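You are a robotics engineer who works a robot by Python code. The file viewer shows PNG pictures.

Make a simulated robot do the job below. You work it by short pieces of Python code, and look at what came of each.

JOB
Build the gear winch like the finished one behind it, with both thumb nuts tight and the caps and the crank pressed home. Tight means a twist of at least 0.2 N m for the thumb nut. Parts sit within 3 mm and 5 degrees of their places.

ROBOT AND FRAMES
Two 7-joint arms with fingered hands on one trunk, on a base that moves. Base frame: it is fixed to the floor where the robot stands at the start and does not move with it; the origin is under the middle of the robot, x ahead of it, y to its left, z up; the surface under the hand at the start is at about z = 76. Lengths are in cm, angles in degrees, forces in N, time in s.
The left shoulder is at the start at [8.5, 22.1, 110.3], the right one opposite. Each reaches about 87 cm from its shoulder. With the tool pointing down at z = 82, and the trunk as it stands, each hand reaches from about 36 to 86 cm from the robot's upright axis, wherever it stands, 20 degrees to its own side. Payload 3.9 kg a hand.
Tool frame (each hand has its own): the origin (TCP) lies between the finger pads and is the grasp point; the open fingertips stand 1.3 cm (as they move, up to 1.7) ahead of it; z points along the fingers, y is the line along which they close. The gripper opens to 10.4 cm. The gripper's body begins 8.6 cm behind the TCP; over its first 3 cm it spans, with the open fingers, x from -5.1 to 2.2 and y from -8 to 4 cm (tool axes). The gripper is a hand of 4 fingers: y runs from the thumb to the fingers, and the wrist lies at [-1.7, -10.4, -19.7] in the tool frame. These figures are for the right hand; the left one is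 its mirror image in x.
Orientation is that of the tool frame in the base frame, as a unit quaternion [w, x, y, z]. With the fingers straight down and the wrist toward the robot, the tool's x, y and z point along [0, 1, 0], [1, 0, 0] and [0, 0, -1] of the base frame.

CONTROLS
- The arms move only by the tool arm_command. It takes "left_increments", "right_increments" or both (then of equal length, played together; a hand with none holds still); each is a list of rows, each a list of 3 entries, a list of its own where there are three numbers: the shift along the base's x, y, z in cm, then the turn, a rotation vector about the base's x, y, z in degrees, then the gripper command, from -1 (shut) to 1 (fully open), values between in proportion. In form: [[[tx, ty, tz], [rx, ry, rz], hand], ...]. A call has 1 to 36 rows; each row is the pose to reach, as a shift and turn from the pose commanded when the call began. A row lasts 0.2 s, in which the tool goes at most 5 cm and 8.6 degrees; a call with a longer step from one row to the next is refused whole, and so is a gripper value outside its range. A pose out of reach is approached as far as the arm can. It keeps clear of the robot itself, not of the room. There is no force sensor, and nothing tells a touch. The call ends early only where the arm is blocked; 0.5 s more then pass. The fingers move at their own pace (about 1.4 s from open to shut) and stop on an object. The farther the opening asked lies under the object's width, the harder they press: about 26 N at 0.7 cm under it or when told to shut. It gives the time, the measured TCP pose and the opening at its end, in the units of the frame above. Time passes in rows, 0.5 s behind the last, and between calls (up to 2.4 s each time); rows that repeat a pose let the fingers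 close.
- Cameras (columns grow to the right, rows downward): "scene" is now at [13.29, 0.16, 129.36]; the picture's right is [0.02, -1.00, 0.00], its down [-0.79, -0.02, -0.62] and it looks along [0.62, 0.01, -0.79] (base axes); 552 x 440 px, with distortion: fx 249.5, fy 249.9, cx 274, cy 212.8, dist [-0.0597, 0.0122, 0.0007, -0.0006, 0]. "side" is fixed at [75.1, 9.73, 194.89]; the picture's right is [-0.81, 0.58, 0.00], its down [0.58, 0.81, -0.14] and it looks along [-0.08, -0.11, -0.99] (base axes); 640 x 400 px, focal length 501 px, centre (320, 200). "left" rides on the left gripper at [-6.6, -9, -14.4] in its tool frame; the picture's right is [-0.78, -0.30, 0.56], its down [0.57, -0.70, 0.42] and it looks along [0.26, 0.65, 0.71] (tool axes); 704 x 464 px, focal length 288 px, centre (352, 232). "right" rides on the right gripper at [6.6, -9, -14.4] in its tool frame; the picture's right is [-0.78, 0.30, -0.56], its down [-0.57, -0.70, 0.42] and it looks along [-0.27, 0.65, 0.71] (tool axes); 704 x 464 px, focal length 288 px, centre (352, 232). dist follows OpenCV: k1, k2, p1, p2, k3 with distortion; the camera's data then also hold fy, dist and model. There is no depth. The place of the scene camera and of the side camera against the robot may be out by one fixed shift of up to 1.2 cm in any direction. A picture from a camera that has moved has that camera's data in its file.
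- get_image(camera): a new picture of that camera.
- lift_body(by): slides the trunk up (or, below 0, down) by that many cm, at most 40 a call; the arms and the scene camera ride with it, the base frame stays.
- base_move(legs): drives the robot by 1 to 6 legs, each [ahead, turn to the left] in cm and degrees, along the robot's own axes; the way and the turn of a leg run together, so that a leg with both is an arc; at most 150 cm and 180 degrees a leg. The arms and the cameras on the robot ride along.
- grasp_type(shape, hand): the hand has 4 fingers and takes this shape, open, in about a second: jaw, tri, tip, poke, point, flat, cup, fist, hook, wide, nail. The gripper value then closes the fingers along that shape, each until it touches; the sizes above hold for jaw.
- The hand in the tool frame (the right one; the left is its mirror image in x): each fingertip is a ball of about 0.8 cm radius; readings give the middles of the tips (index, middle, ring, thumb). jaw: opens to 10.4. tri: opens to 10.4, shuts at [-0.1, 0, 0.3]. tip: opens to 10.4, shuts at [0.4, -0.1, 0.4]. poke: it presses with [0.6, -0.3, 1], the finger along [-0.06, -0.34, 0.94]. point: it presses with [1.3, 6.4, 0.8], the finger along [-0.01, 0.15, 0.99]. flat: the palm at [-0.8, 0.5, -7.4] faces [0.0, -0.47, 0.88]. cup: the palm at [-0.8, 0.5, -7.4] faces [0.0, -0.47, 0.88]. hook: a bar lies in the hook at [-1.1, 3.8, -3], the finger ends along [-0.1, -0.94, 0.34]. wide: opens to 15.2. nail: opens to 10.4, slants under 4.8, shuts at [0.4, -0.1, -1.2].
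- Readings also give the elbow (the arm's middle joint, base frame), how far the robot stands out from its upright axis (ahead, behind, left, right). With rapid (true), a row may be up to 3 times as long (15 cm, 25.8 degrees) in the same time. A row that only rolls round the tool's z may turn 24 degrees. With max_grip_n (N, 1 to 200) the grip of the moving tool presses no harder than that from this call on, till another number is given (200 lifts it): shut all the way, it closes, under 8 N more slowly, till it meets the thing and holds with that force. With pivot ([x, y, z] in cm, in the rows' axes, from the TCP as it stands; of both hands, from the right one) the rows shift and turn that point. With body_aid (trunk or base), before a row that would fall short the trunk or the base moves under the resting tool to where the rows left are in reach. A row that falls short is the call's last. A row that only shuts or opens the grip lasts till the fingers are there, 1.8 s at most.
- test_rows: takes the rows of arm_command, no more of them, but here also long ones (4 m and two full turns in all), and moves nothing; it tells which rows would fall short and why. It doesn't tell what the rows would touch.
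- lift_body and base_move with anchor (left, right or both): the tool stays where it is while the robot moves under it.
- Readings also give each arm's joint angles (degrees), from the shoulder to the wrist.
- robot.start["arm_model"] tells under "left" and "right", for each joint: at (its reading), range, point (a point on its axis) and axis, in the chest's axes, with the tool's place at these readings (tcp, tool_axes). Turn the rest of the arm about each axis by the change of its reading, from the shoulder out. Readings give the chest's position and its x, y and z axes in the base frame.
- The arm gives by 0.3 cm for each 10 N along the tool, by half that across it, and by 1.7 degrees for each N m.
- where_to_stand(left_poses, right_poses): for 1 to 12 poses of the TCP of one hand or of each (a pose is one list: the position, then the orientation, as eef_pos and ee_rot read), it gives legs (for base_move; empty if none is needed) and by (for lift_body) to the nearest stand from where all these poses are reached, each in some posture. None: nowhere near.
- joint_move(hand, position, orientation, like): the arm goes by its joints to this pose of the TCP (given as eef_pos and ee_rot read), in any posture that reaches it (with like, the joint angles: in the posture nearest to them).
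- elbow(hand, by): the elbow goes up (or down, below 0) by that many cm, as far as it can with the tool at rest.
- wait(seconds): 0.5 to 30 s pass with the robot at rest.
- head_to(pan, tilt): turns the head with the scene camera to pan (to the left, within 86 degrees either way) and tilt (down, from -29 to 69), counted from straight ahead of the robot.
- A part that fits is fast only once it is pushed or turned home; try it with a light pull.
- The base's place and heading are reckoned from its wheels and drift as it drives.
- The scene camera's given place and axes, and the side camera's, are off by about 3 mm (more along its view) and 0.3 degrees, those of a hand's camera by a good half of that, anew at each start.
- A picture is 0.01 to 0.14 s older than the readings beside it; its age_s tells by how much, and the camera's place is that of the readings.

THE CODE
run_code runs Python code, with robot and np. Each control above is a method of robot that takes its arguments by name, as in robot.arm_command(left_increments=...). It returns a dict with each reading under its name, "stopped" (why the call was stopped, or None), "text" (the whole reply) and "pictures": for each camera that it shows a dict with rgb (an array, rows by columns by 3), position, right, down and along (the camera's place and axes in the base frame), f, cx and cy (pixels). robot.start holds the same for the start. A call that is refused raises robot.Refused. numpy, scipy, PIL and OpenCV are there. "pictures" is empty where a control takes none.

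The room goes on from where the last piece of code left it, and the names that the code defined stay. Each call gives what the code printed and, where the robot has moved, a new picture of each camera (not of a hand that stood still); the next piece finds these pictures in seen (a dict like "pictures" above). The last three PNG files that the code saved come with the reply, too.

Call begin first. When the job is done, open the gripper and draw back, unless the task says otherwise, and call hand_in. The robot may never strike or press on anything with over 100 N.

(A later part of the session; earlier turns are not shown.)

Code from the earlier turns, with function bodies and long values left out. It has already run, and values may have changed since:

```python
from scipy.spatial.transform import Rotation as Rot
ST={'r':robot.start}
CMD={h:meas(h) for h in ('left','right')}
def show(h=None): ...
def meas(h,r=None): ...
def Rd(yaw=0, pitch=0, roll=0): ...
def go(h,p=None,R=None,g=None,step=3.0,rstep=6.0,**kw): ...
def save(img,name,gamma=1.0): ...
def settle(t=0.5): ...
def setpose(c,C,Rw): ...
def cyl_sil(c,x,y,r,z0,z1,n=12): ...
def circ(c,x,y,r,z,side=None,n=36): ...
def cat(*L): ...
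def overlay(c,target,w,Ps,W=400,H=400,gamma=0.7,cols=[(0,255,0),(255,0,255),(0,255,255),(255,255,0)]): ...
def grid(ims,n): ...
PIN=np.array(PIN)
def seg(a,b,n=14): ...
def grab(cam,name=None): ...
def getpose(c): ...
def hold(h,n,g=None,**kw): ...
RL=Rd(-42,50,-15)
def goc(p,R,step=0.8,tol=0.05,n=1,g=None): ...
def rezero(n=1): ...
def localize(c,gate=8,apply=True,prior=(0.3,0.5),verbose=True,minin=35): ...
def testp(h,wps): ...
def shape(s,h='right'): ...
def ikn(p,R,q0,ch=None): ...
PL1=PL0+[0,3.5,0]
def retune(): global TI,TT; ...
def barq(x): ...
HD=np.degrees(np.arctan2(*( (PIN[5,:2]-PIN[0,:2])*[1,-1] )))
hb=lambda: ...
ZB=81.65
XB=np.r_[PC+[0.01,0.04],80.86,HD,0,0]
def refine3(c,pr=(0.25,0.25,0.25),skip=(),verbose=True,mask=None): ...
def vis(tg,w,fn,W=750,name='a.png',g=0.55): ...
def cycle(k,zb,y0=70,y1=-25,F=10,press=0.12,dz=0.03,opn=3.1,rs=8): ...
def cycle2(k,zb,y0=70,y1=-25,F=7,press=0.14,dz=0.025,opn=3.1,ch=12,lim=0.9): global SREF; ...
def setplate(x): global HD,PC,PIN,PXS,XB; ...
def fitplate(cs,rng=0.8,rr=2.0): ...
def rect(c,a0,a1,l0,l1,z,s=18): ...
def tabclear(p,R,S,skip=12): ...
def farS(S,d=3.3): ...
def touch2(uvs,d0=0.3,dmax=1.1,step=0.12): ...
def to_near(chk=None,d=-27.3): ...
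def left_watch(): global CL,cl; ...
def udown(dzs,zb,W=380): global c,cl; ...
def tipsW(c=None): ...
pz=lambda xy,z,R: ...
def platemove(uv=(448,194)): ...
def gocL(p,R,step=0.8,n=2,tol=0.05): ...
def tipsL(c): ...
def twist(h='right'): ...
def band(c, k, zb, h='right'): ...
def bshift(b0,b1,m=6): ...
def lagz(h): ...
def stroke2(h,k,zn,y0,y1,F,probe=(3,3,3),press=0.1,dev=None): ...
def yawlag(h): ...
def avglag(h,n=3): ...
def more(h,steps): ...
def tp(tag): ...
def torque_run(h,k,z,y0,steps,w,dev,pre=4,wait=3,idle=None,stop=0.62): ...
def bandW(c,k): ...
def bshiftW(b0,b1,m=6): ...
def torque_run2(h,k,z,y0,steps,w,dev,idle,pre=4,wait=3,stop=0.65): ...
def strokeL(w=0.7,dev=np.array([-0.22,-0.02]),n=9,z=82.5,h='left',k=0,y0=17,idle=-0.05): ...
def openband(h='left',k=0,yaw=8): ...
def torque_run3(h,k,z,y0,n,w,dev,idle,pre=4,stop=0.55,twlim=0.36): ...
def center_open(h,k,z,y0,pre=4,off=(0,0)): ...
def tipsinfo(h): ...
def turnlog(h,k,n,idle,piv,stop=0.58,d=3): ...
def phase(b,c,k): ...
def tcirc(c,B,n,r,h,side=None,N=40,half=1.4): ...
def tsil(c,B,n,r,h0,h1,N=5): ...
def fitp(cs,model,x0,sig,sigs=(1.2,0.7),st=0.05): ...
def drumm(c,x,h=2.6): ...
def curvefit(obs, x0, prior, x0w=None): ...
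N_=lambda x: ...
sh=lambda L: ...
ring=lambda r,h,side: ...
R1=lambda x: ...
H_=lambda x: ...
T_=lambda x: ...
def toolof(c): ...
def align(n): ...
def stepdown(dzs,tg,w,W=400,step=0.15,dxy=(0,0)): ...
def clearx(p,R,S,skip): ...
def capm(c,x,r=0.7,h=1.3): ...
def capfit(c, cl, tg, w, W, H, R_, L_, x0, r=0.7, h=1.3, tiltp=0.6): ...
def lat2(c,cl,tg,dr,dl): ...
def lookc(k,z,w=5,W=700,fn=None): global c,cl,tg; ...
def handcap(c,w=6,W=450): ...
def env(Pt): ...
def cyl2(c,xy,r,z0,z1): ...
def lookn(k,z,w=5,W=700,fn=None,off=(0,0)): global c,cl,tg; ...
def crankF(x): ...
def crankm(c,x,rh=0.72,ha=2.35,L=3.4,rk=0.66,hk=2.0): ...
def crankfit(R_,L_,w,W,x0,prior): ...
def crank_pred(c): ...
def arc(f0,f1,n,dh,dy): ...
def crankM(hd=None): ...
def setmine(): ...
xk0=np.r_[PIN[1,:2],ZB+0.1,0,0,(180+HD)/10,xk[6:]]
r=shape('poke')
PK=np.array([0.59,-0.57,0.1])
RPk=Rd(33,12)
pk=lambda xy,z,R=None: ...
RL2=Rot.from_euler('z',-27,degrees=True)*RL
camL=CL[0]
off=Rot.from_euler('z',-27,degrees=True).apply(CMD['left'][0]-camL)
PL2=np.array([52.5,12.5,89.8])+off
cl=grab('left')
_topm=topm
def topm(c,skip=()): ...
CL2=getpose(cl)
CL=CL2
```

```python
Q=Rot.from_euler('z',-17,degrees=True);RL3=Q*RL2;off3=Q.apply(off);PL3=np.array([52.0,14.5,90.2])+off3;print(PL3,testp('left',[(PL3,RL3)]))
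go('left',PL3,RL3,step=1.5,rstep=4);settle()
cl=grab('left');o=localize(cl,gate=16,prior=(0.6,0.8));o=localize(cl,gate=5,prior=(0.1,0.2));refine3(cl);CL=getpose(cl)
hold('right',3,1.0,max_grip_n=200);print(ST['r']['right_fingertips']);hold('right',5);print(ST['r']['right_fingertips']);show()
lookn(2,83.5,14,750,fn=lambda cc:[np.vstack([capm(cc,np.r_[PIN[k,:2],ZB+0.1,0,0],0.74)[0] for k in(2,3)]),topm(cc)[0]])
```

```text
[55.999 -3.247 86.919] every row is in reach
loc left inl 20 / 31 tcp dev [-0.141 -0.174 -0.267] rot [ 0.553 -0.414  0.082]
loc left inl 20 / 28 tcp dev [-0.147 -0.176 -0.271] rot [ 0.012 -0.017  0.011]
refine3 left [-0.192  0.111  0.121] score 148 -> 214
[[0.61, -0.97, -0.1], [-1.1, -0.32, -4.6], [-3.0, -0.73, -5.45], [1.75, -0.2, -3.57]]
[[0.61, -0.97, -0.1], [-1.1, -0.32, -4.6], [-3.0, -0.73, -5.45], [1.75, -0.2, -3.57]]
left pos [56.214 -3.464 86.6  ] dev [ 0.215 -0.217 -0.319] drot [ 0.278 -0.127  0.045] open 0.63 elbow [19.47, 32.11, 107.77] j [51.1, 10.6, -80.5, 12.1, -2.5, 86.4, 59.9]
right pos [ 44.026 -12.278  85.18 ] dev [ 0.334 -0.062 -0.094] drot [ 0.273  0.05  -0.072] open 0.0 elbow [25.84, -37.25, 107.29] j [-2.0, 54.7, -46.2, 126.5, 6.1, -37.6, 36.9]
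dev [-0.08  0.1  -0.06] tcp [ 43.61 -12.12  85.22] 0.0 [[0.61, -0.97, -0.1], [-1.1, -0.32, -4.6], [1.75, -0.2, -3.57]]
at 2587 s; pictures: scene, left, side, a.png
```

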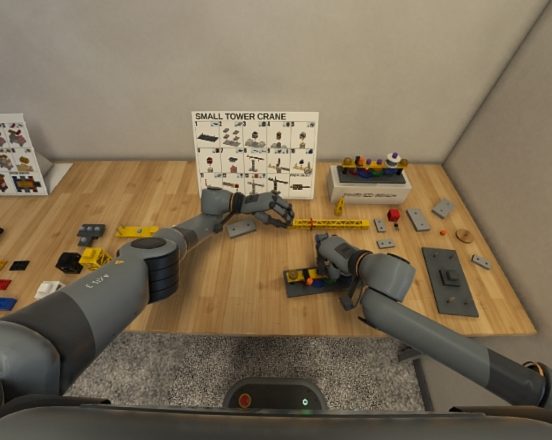

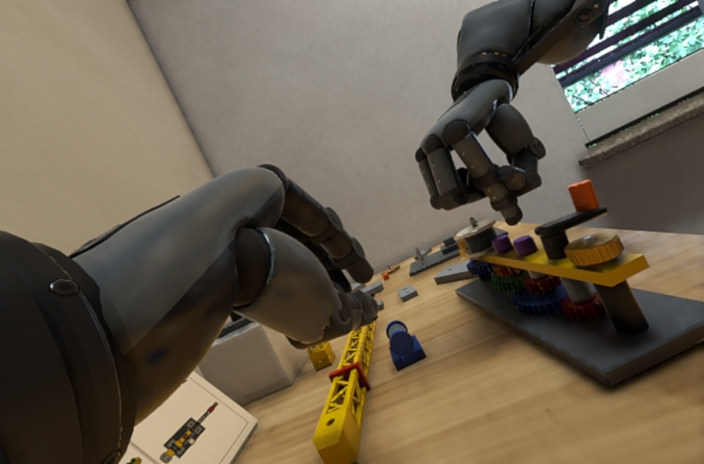

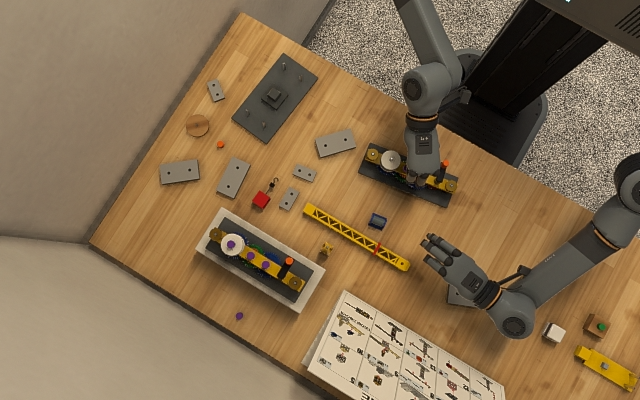

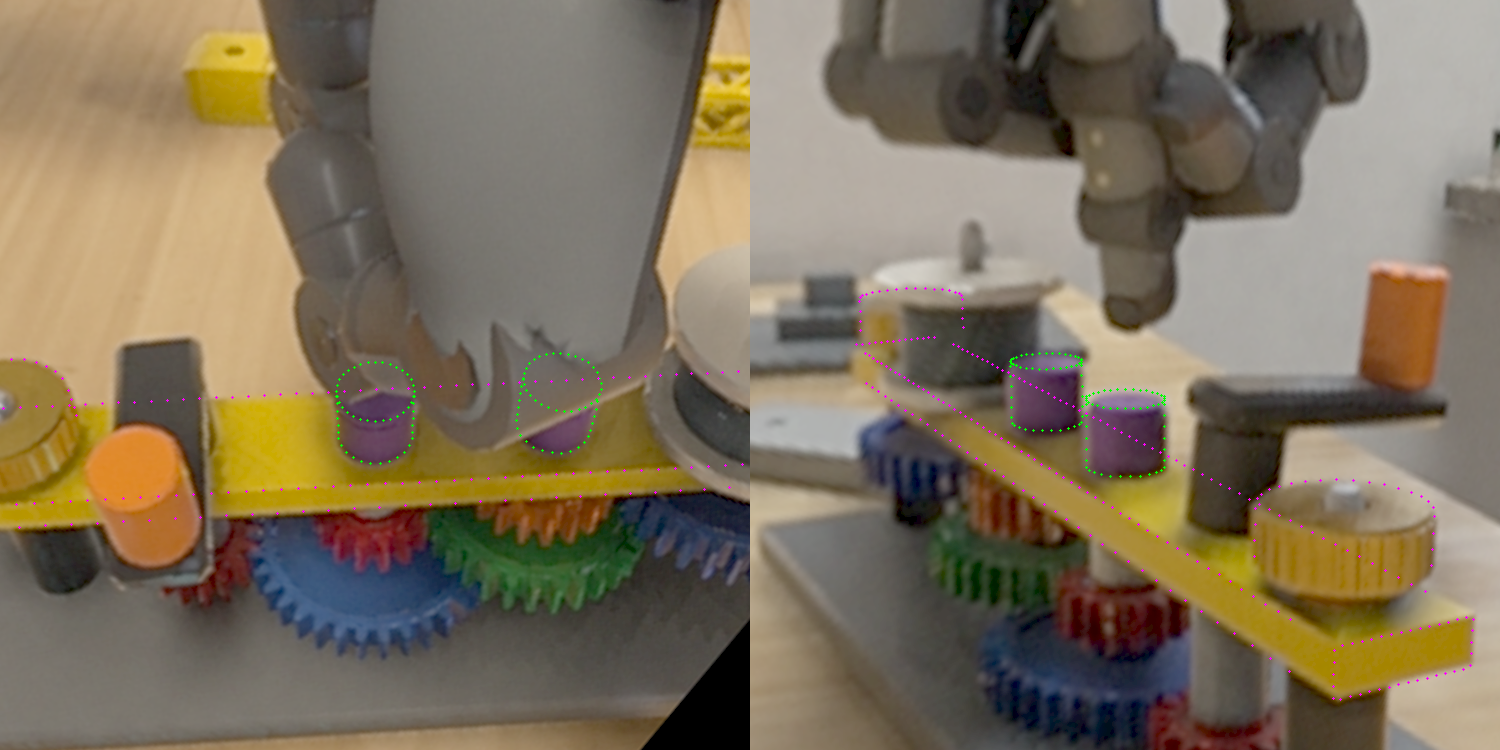

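```python
PK=np.array([0.6,-0.8,-0.05])
def press(k,ztop,maxlag=1.0,step=0.25,start=0.45,w=5,zc=None,W=300,R=None,xy=None,maxd=2.4):
    R=R or RPk;xy=PIN[k,:2] if xy is None else xy
    c=goc(pk(xy,ztop+start,R),R,step=0.5);p0=CMD['right'][0].copy();c0=grab('right');o=localize(c0,verbose=False);d0=o[0]-p0;ims=[];d=0;tgp=np.r_[xy,(ztop-0.4) if zc is None else zc]
    def snap():
        cl=grab('left');setpose(cl,*CL);return overlay(cl,tgp,w,[],W,W,0.55)
    ims.append(snap())
    while d<maxd:
        d+=step;go('right',p0-[0,0,d],R,step=0.13);c=grab('right');o=localize(c,verbose=False)
        dv=(o[0]-CMD['right'][0]-d0) if o else meas('right')[0]-CMD['right'][0]
        t=ST['r']['right_fingertips'][0];zt_=(CMD['right'][0]+d0+dv+R.apply(t))[2]-0.8
        print('d %.2f'%d,'lag',dv.round(2),'F %.0f N'%(dv[2]/0.03),'tip',t,'tipz %.2f'%zt_,'' if o else 'noloc');ims.append(snap())
        if dv[2]>maxlag: break
    return p0,ims
p0,ims=press(2,83.1,0.95)
go('right',p0+[0,0,0.6],RPk,step=0.4);cl=grab('left');setpose(cl,*CL);ims.append(overlay(cl,np.r_[PIN[2,:2],82.7],5,[],300,300,0.55))
save(grid(ims,5),'a.png')
```

```text
loc right inl 60 / 74 tcp dev [-0.111  0.181 -0.1  ] rot [ 0.251  0.188 -0.135]
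loc right inl 61 / 75 tcp dev [-0.133  0.053 -0.131] rot [ 0.284  0.209 -0.091]
d 0.25 lag [ 0.02 -0.02  0.09] F 3 N tip [0.61, -0.97, -0.1] tipz 83.37 
d 0.50 lag [ 0.05 -0.03  0.13] F 4 N tip [0.61, -0.97, -0.1] tipz 83.15 
d 0.75 lag [0.04 0.01 0.32] F 11 N tip [0.67, -1.22, -0.28] tipz 83.23 
d 1.00 lag [-0.02 -0.02  0.57] F 19 N tip [0.61, -0.84, 0.03] tipz 82.99 
d 1.25 lag [ 0.07 -0.01  0.1 ] F 3 N tip [0.84, 2.08, 0.85] tipz 82.08 
d 1.50 lag [0.11 0.04 0.19] F 6 N tip [0.69, 0.37, 0.42] tipz 81.99 
d 1.75 lag [0.34 0.14 0.4 ] F 13 N tip [0.73, 0.1, 0.32] tipz 81.99 
d 2.00 lag [0.33 0.14 0.47] F 16 N tip [0.73, 0.1, 0.32] tipz 81.81 
d 2.25 lag [ 0.3  -0.14  0.56] F 19 N tip [0.73, 0.1, 0.32] tipz 81.65 
d 2.50 lag [ 0.18 -0.07  0.79] F 26 N tip [0.7, 0.29, 0.41] tipz 81.58
at 2600 s; pictures: scene, side, a.png
```

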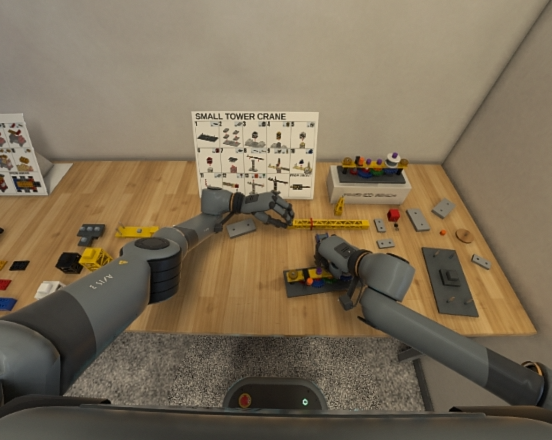

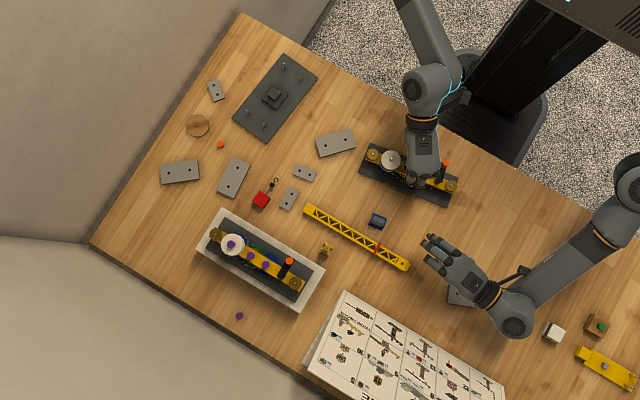

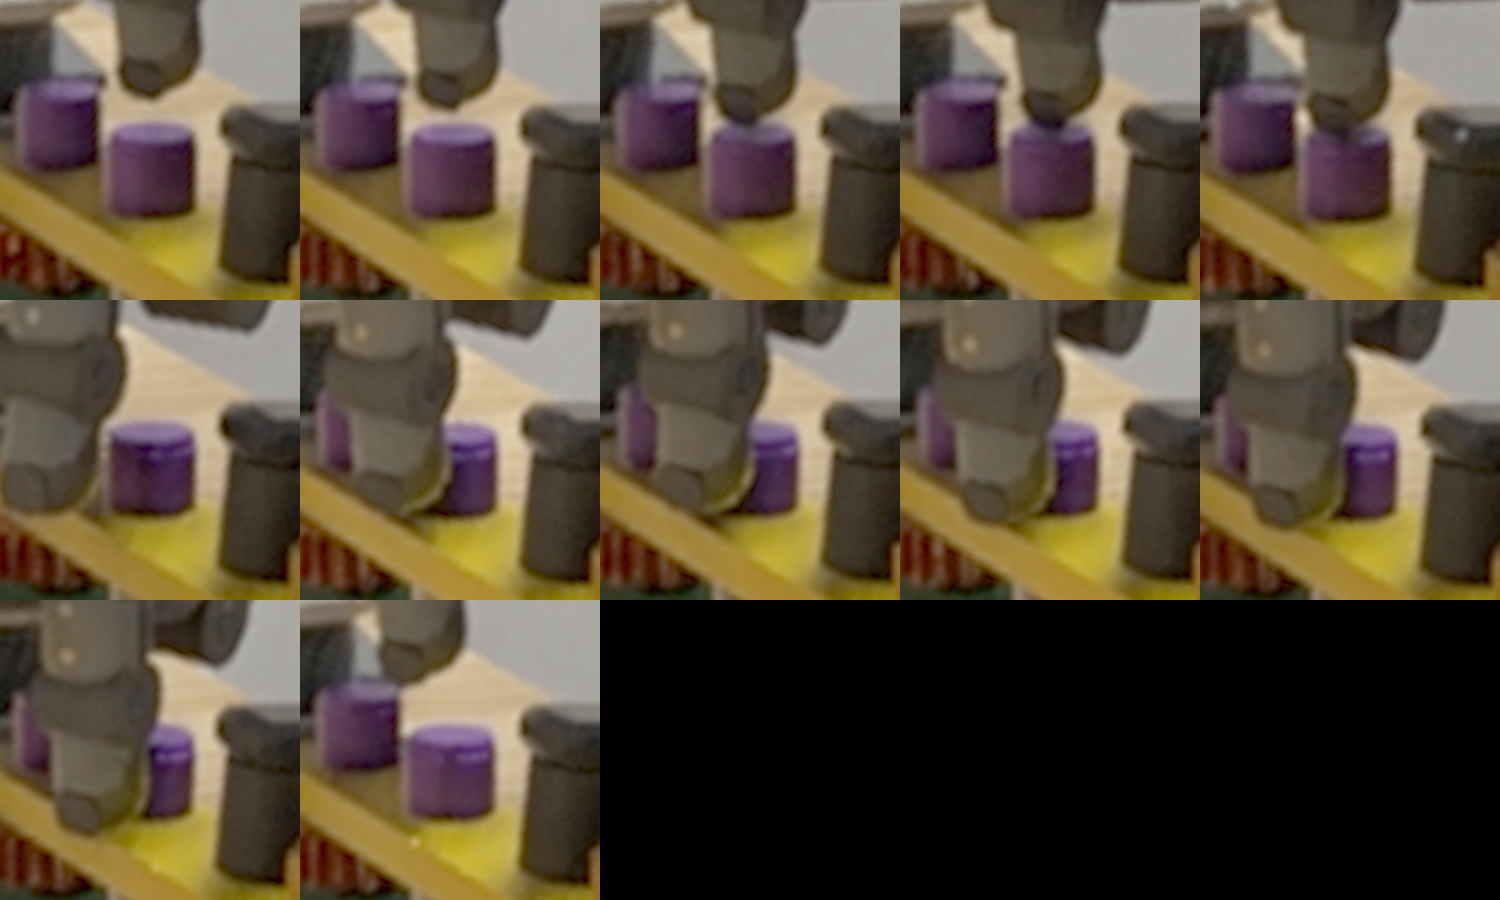

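```python
RPk=Rd(36,24)
go('right',pk(PIN[2],85.0),RPk,step=0.6,rstep=3);hold('right',6);print(ST['r']['right_fingertips'])
def press(k,ztop,maxlag=1.0,step=0.25,start=0.5,w=5,zc=None,W=300,R=None,xy=None,maxd=2.2,dxy=(0,0)):
    global PK
    R=R or RPk;xy=PIN[k,:2] if xy is None else xy
    PK=np.array(ST['r']['right_fingertips'][0])
    c=goc(pk(xy+dxy,ztop+start,R),R,step=0.5);p0=CMD['right'][0].copy();c0=grab('right');o=localize(c0,verbose=False);d0=o[0]-p0;ims=[];d=0;tgp=np.r_[xy,(ztop-0.4) if zc is None else zc];t0=np.array(ST['r']['right_fingertips'][0]);last=0
    def snap():
        cl=grab('left');setpose(cl,*CL);return overlay(cl,tgp,w,[],W,W,0.55)
    ims.append(snap())
    while d<maxd:
        d+=step;go('right',p0-[0,0,d],R,step=0.13);c=grab('right');o=localize(c,verbose=False)
        dv=(o[0]-CMD['right'][0]-d0) if o else meas('right')[0]-CMD['right'][0]
        t=np.array(ST['r']['right_fingertips'][0]);zt_=(CMD['right'][0]+d0+dv+R.apply(t))[2]-0.8
        print('d %.2f'%d,'lag',dv.round(2),'F %.0f N'%(dv[2]/0.03),'tip',t,'tipz %.2f'%zt_,'' if o else 'noloc');ims.append(snap())
        if dv[2]>maxlag: break
        if np.linalg.norm(t-t0)>0.75 or zt_<ztop-0.55: print('SLIP');break
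    go('right',p0-[0,0,d*0.5],R,step=0.25);go('right',p0+[0,0,0.7],R,step=0.4);ims.append(snap())
    save(grid(ims,5),'a.png')
PK=np.array(ST['r']['right_fingertips'][0]);c=goc(pk(PIN[2],83.7),RPk,step=0.5)
lookn(2,84.0,9,650,fn=lambda cc:[[toolof(c)[0]+toolof(c)[1].apply(PK)],topm(cc)[0]])
```

```text
[[0.73, 0.04, 0.26], [-1.1, -0.32, -4.6], [-3.0, -0.73, -5.45], [0.65, -0.29, -3.95]]
loc skipped 25
dev [0. 0. 0.] tcp [ 43.11 -12.61  84.72] 0.0 [[0.73, 0.04, 0.26], [-1.1, -0.32, -4.6], [0.65, -0.29, -3.95]]
at 2604 s; pictures: scene, right, side, a.png
```

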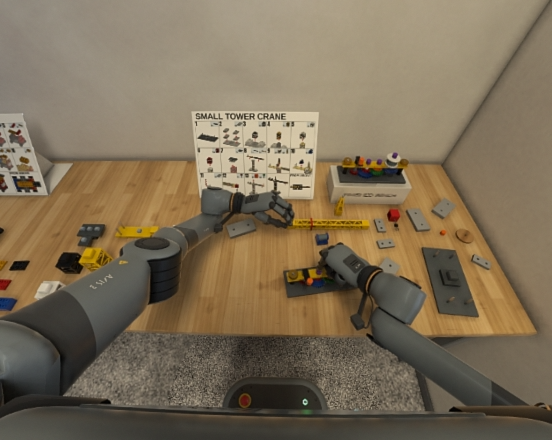

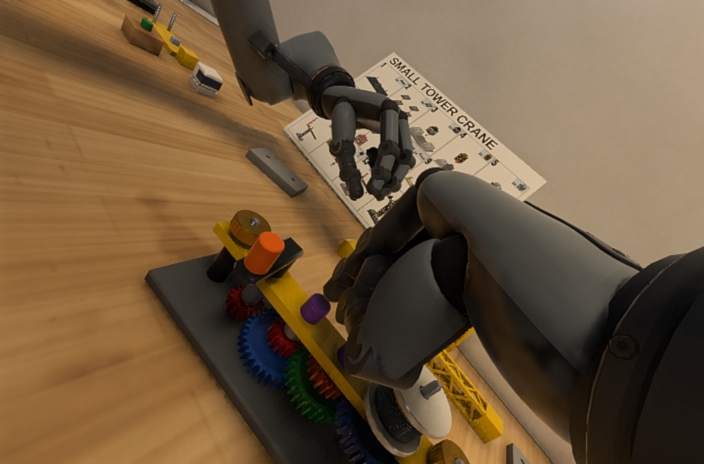

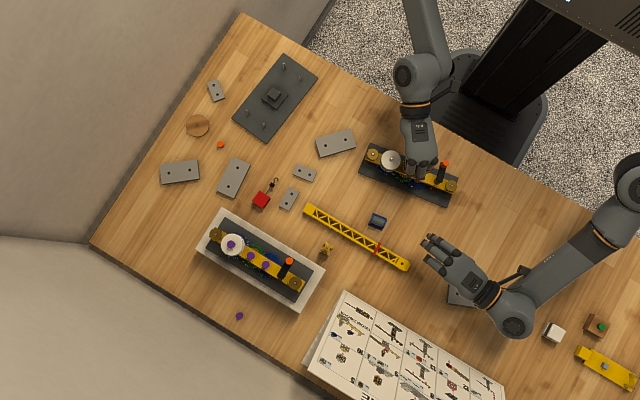

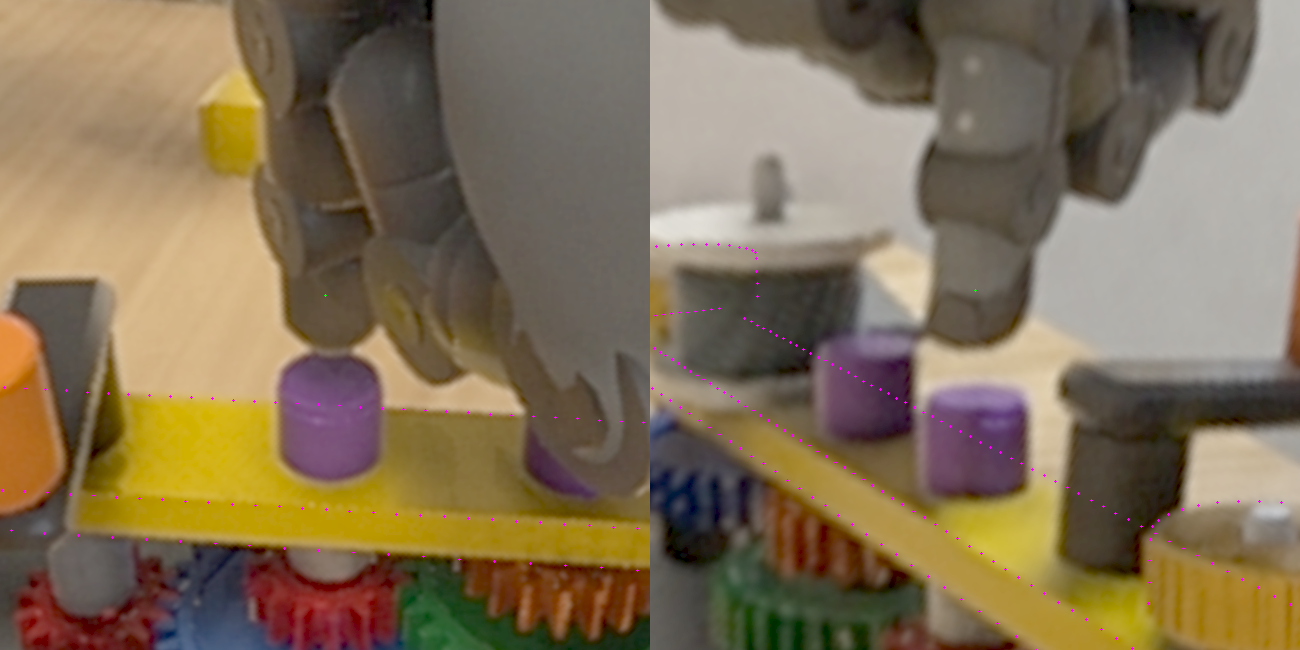

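```python
def press(k,ztop,maxlag=1.0,step=0.25,w=5,zc=None,W=300,maxd=2.3):
    R=CMD['right'][1];xy=PIN[k,:2];p0=CMD['right'][0].copy();d0=meas('right')[0]-p0;ims=[];d=0;tgp=np.r_[xy,(ztop-0.4) if zc is None else zc];t0=np.array(ST['r']['right_fingertips'][0])
    def snap():
        cl=grab('left');setpose(cl,*CL);return overlay(cl,tgp,w,[],W,W,0.55)
    ims.append(snap())
    while d<maxd:
        d+=step;go('right',p0-[0,0,d],R,step=0.13);dv=meas('right')[0]-CMD['right'][0]-d0
        t=np.array(ST['r']['right_fingertips'][0]);zt_=(CMD['right'][0]+dv+R.apply(t))[2]-0.8
        print('d %.2f'%d,'lag',dv.round(2),'F %.0f N'%(dv[2]/0.03),'tip',t,'tipz %.2f'%zt_);ims.append(snap())
        if dv[2]>maxlag: break
        if np.linalg.norm(t-t0)>0.75 or zt_<ztop-0.6: print('SLIP');break
    go('right',p0-[0,0,d*0.5],R,step=0.25);go('right',p0+[0,0,0.6],R,step=0.4);ims.append(snap())
    save(grid(ims,5),'a.png')
press(2,83.1,0.95)
```

```text
d 0.25 lag [ 0.07 -0.07 -0.01] F -0 N tip [0.73 0.04 0.26] tipz 83.44
d 0.50 lag [ 0.01  0.09 -0.13] F -4 N tip [0.73 0.04 0.26] tipz 83.07
d 0.75 lag [ 0.08 -0.07 -0.06] F -2 N tip [0.73 0.04 0.26] tipz 82.89
d 1.00 lag [-0.02  0.05  0.16] F 5 N tip [0.73 0.04 0.26] tipz 82.86
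d 1.25 lag [0.06 0.09 0.5 ] F 17 N tip [0.73 0.04 0.26] tipz 82.95
d 1.50 lag [0.02 0.07 0.74] F 25 N tip [0.73 0.04 0.26] tipz 82.94
d 1.75 lag [0.04 0.08 0.95] F 32 N tip [0.73 0.04 0.26] tipz 82.90
d 2.00 lag [0.08 0.13 1.02] F 34 N tip [ 0.64 -0.15  0.3 ] tipz 82.61
at 2613 s; pictures: scene, right, side, a.png
```

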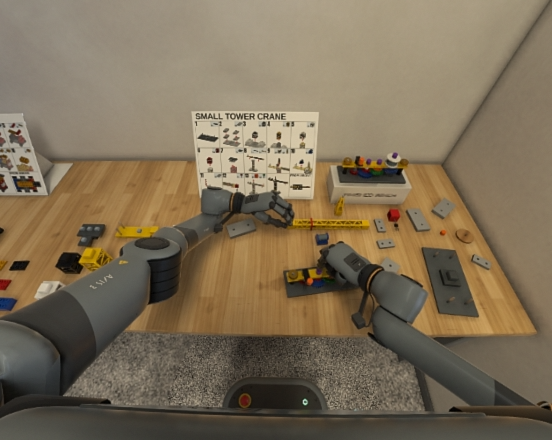

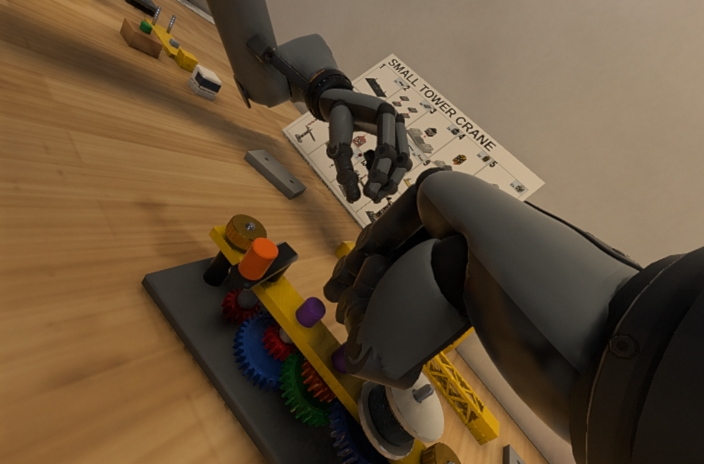

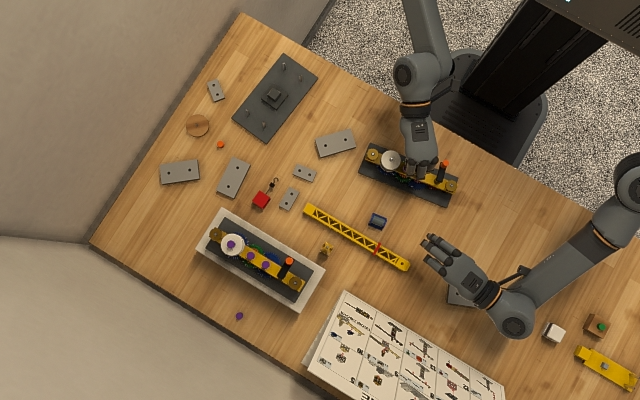

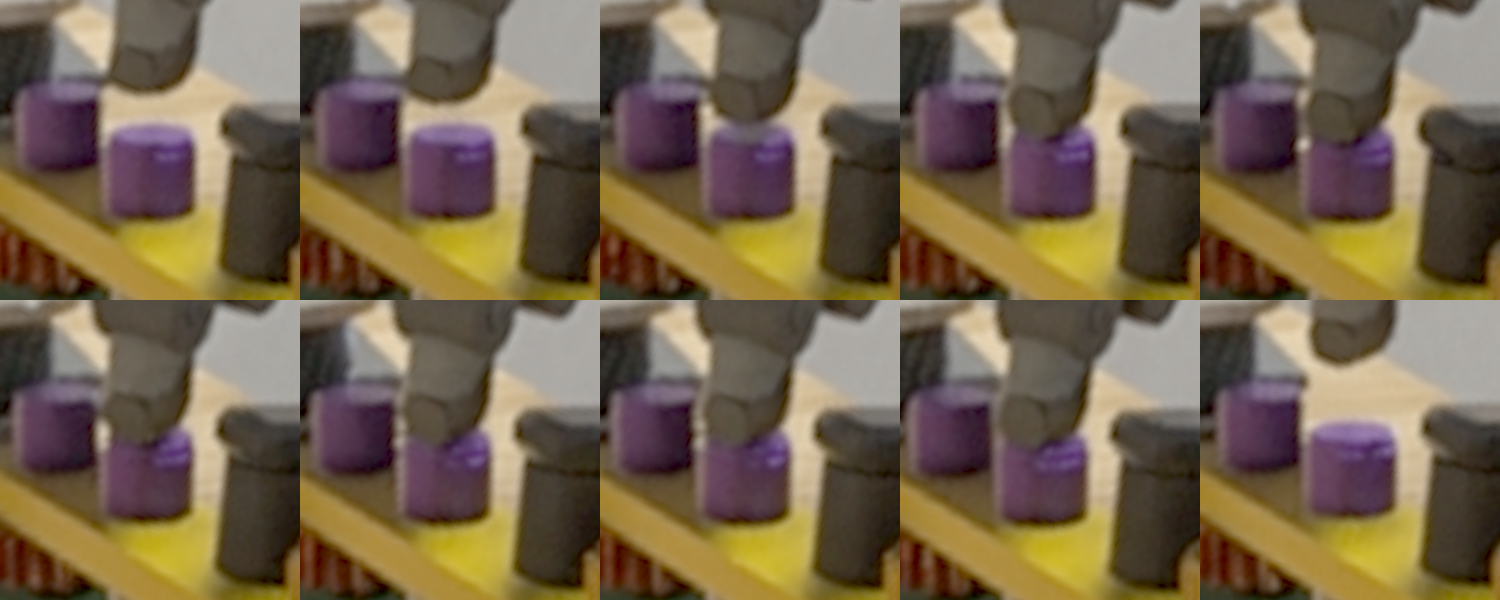

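```python
p=CMD['right'][0];go('right',p+[0,0,2],step=0.8)
RPk=Rd(24,24);PK=np.array(ST['r']['right_fingertips'][0])
go('right',pk(PIN[3],86.3),RPk,step=0.8,rstep=3);go('right',pk(PIN[3],83.75),RPk,step=0.6);show('right');print(ST['r']['right_fingertips'])
lookn(3,84.0,10,650,fn=lambda cc:[[toolof(c)[0]+toolof(c)[1].apply(PK)],topm(cc)[0]])
```

```text
right pos [ 43.668 -16.216  84.99 ] dev [ 0.178 -0.063  0.086] drot [0.062 0.048 0.107] open 0.0 elbow [15.8, -37.94, 104.69] j [-21.7, 43.7, -32.8, 122.5, -12.9, -22.0, 39.7]
[[0.68, -0.04, 0.37], [-1.1, -0.32, -4.6], [-3.0, -0.73, -5.45], [0.66, -0.33, -3.95]]
dev [-0.07  0.03 -0.01] tcp [ 43.42 -16.12  84.89] 0.0 [[0.68, -0.04, 0.37], [-1.1, -0.32, -4.6], [0.66, -0.33, -3.95]]
at 2617 s; pictures: scene, right, side, a.png
```

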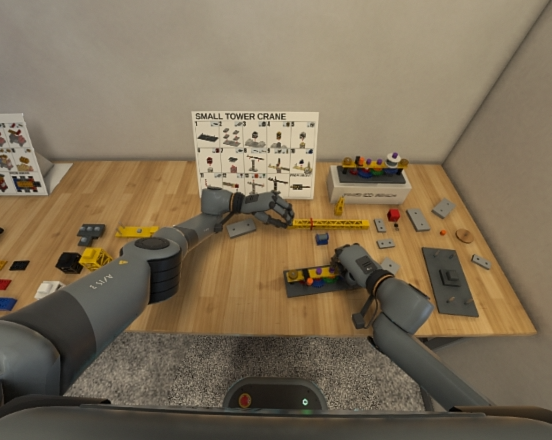

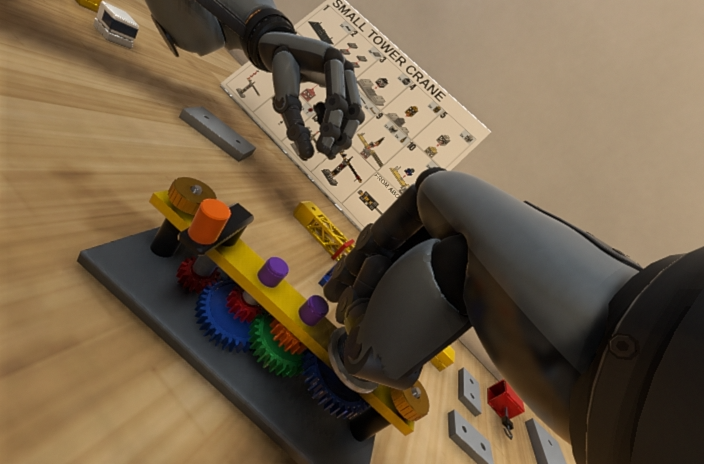

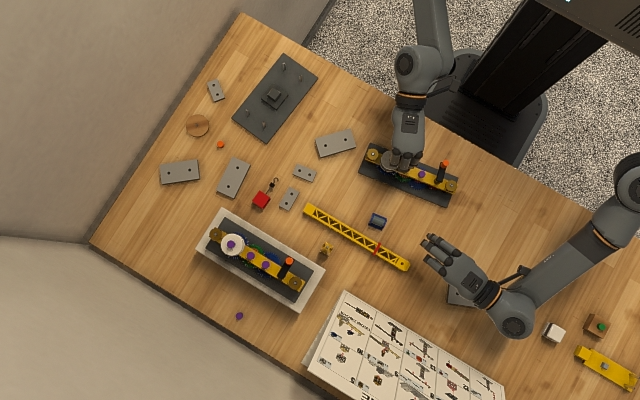

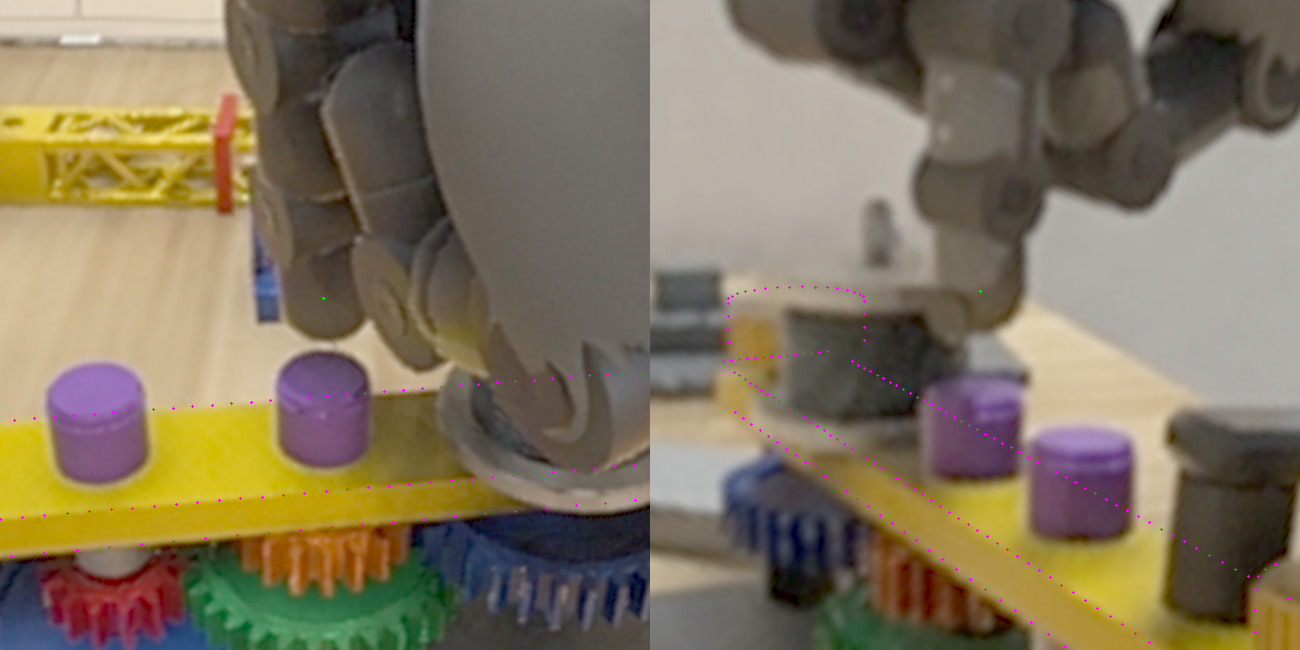

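```python
press(3,83.1,0.9,w=6,zc=83.3)
```

```text
d 0.25 lag [ 0.14 -0.05 -0.05] F -2 N tip [ 0.68 -0.04  0.37] tipz 83.45
d 0.50 lag [ 0.02 -0.09  0.01] F 0 N tip [ 0.68 -0.04  0.37] tipz 83.26
d 0.75 lag [ 0.05 -0.04 -0.19] F -6 N tip [ 0.68 -0.04  0.37] tipz 82.81
d 1.00 lag [ 0.07 -0.07 -0.02] F -1 N tip [ 0.68 -0.04  0.37] tipz 82.73
d 1.25 lag [0.11 0.08 0.29] F 10 N tip [0.68 0.08 0.3 ] tipz 82.90
d 1.50 lag [0.08 0.1  0.45] F 15 N tip [ 0.72 -0.12  0.31] tipz 82.72
d 1.75 lag [0.25 0.11 0.78] F 26 N tip [ 0.72 -0.12  0.31] tipz 82.80
d 2.00 lag [0.3  0.15 1.02] F 34 N tip [ 0.7  -0.2   0.07] tipz 82.98
at 2625 s; pictures: scene, right, side, a.png
```

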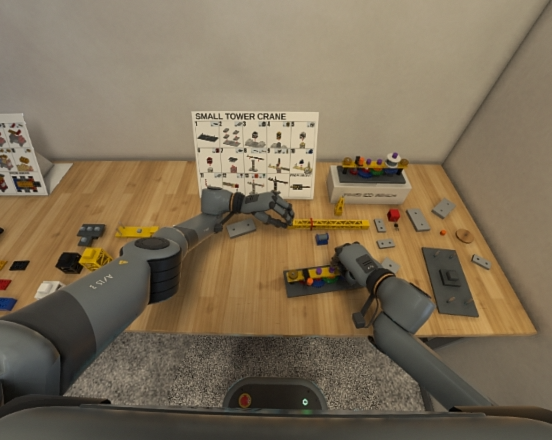

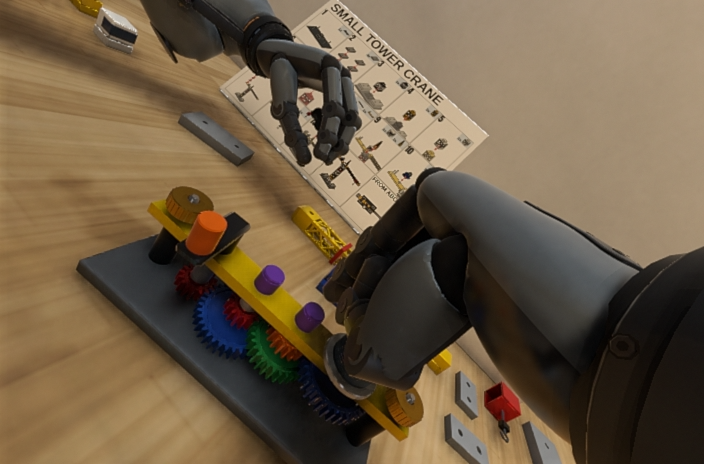

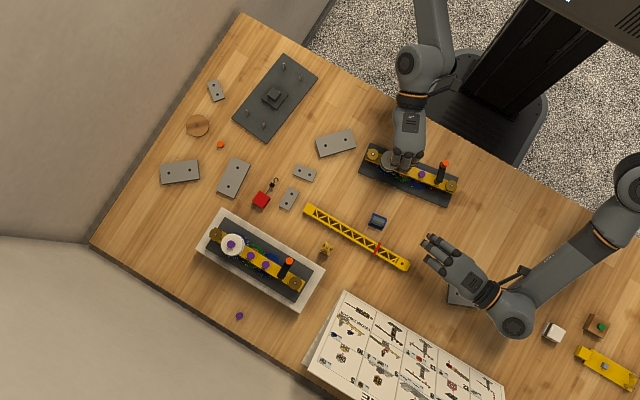

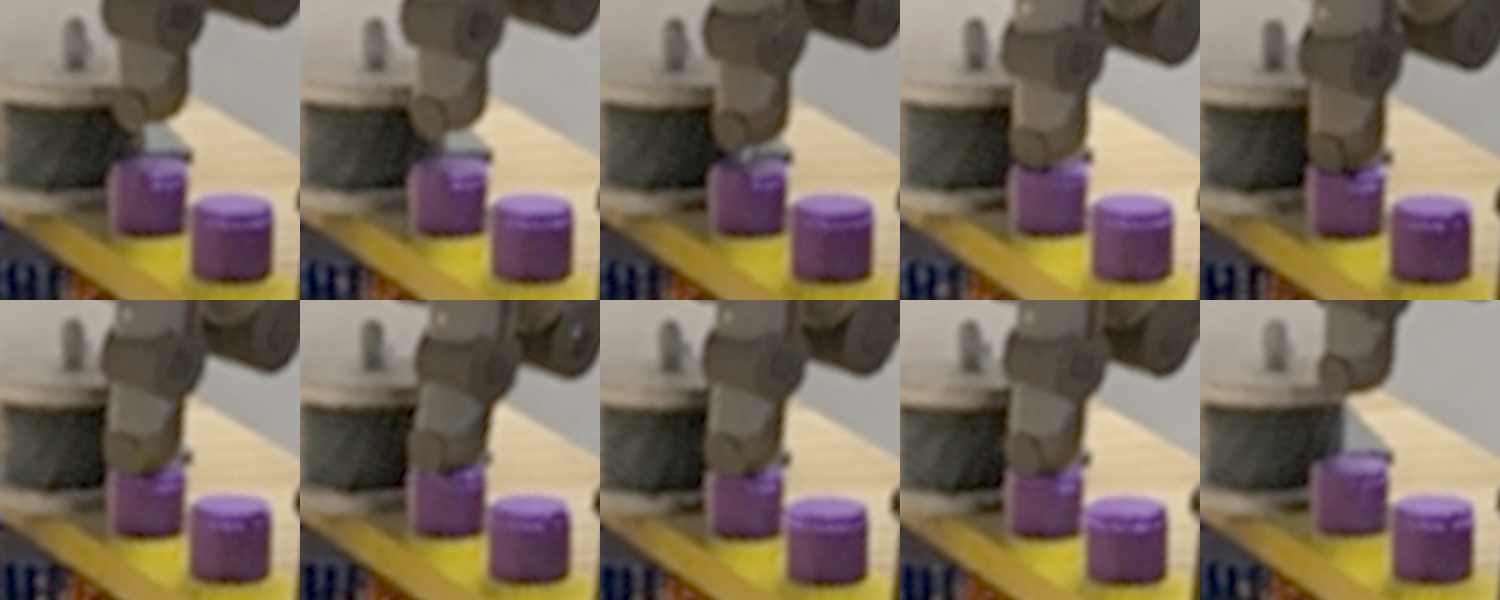

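```python
p=CMD['right'][0];go('right',np.r_[p[:2],89.5],step=1.0)
RPk=Rd(46,24);PK=np.array(ST['r']['right_fingertips'][0]);u=np.array([np.cos(np.radians(HD)),np.sin(np.radians(HD))])
print(testp('right',[(pk(PIN[1],88.5),RPk),(pk(PIN[1],83),RPk)]))
go('right',pk(PIN[1],88.5),RPk,step=1.2,rstep=4);go('right',pk(PIN[1],85.9),RPk,step=0.6);show('right');print(ST['r']['right_fingertips'])
c=grab('right');o=localize(c);cl=grab('left');setpose(cl,*CL);dx=refine3(c);refine3(cl);CL=getpose(cl);tg=np.r_[PIN[1,:2]-1.0*u,85]
T=toolof(c)[0]+toolof(c)[1].apply(ST['r']['right_fingertips'][0]);print(T,PIN[1])
vis(tg,11,lambda cc:[[T],topm(cc)[0],crankm(cc,xk0)[0]],750)
```

```text
every row is in reach
right pos [42.87  -8.749 87.05 ] dev [ 0.159 -0.099 -0.011] drot [0.13  0.213 0.106] open 0.0 elbow [25.98, -38.31, 108.4] j [-2.5, 58.0, -48.6, 125.5, 5.2, -17.9, 31.5]
[[0.73, -0.08, 0.36], [-1.1, -0.32, -4.6], [-3.0, -0.73, -5.45], [0.57, -0.33, -3.94]]
loc skipped 10
refine3 right [-0.212 -0.011  0.03 ] score 64 -> 128
refine3 left [-0.032 -0.03  -0.025] score 217 -> 218
[42.024 -8.102 86.73 ] [42.236 -8.09  82.75 ]
at 2630 s; pictures: scene, right, side, a.png
```

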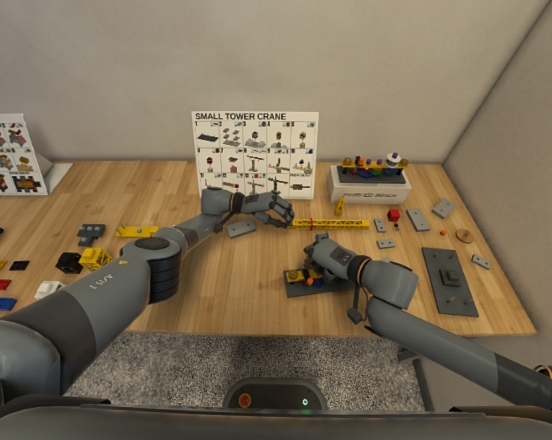

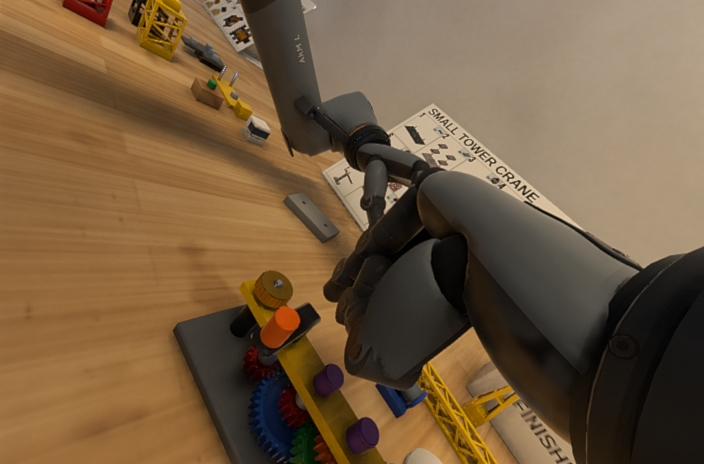

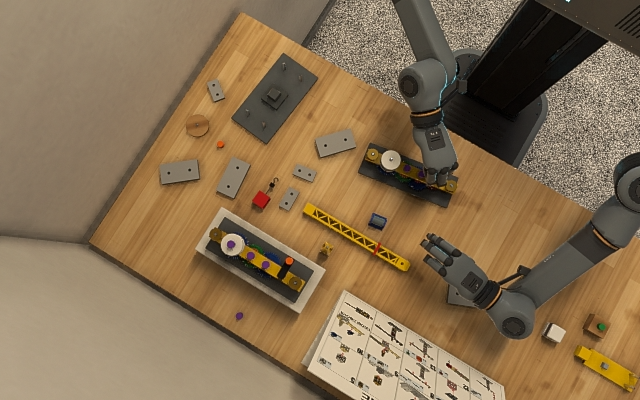

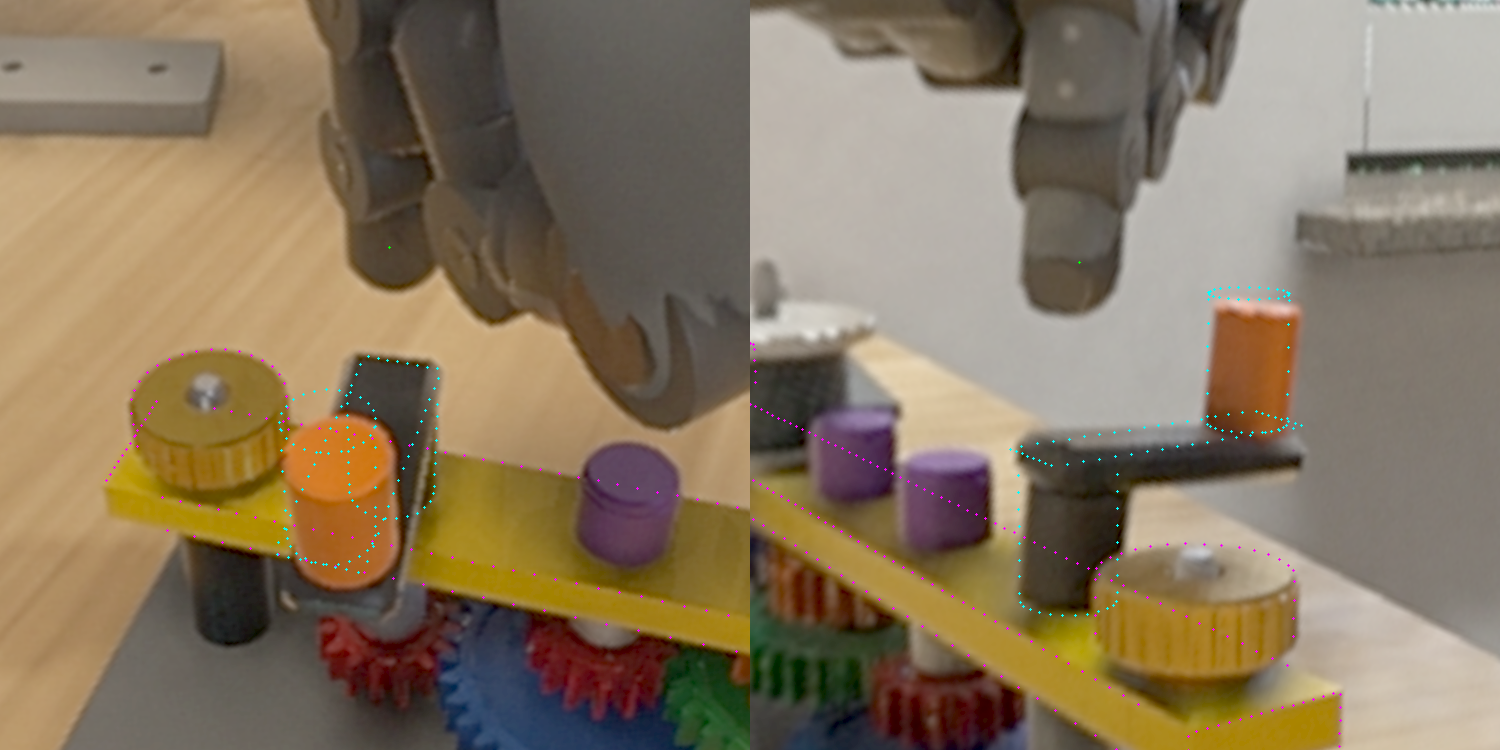

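```python
go('right',CMD['right'][0]+[0.12,0.02,-1.25],step=0.4)
press(1,84.1,0.9,w=7.5,zc=84.2)
```

```text
d 0.25 lag [0.   0.   0.02] F 1 N tip [ 0.73 -0.08  0.36] tipz 84.42
d 0.50 lag [-0.01 -0.06  0.16] F 5 N tip [ 0.73 -0.08  0.36] tipz 84.31
d 0.75 lag [ 0.06 -0.05  0.13] F 4 N tip [ 0.73 -0.08  0.36] tipz 84.03
d 1.00 lag [ 0.02 -0.07  0.44] F 15 N tip [ 0.73 -0.08  0.36] tipz 84.09
d 1.25 lag [ 0.08 -0.    0.48] F 16 N tip [ 0.73 -0.08  0.36] tipz 83.88
d 1.50 lag [ 0.1  -0.14  0.91] F 30 N tip [0.75 0.08 0.24] tipz 84.23
at 2637 s; pictures: scene, right, side, a.png
```

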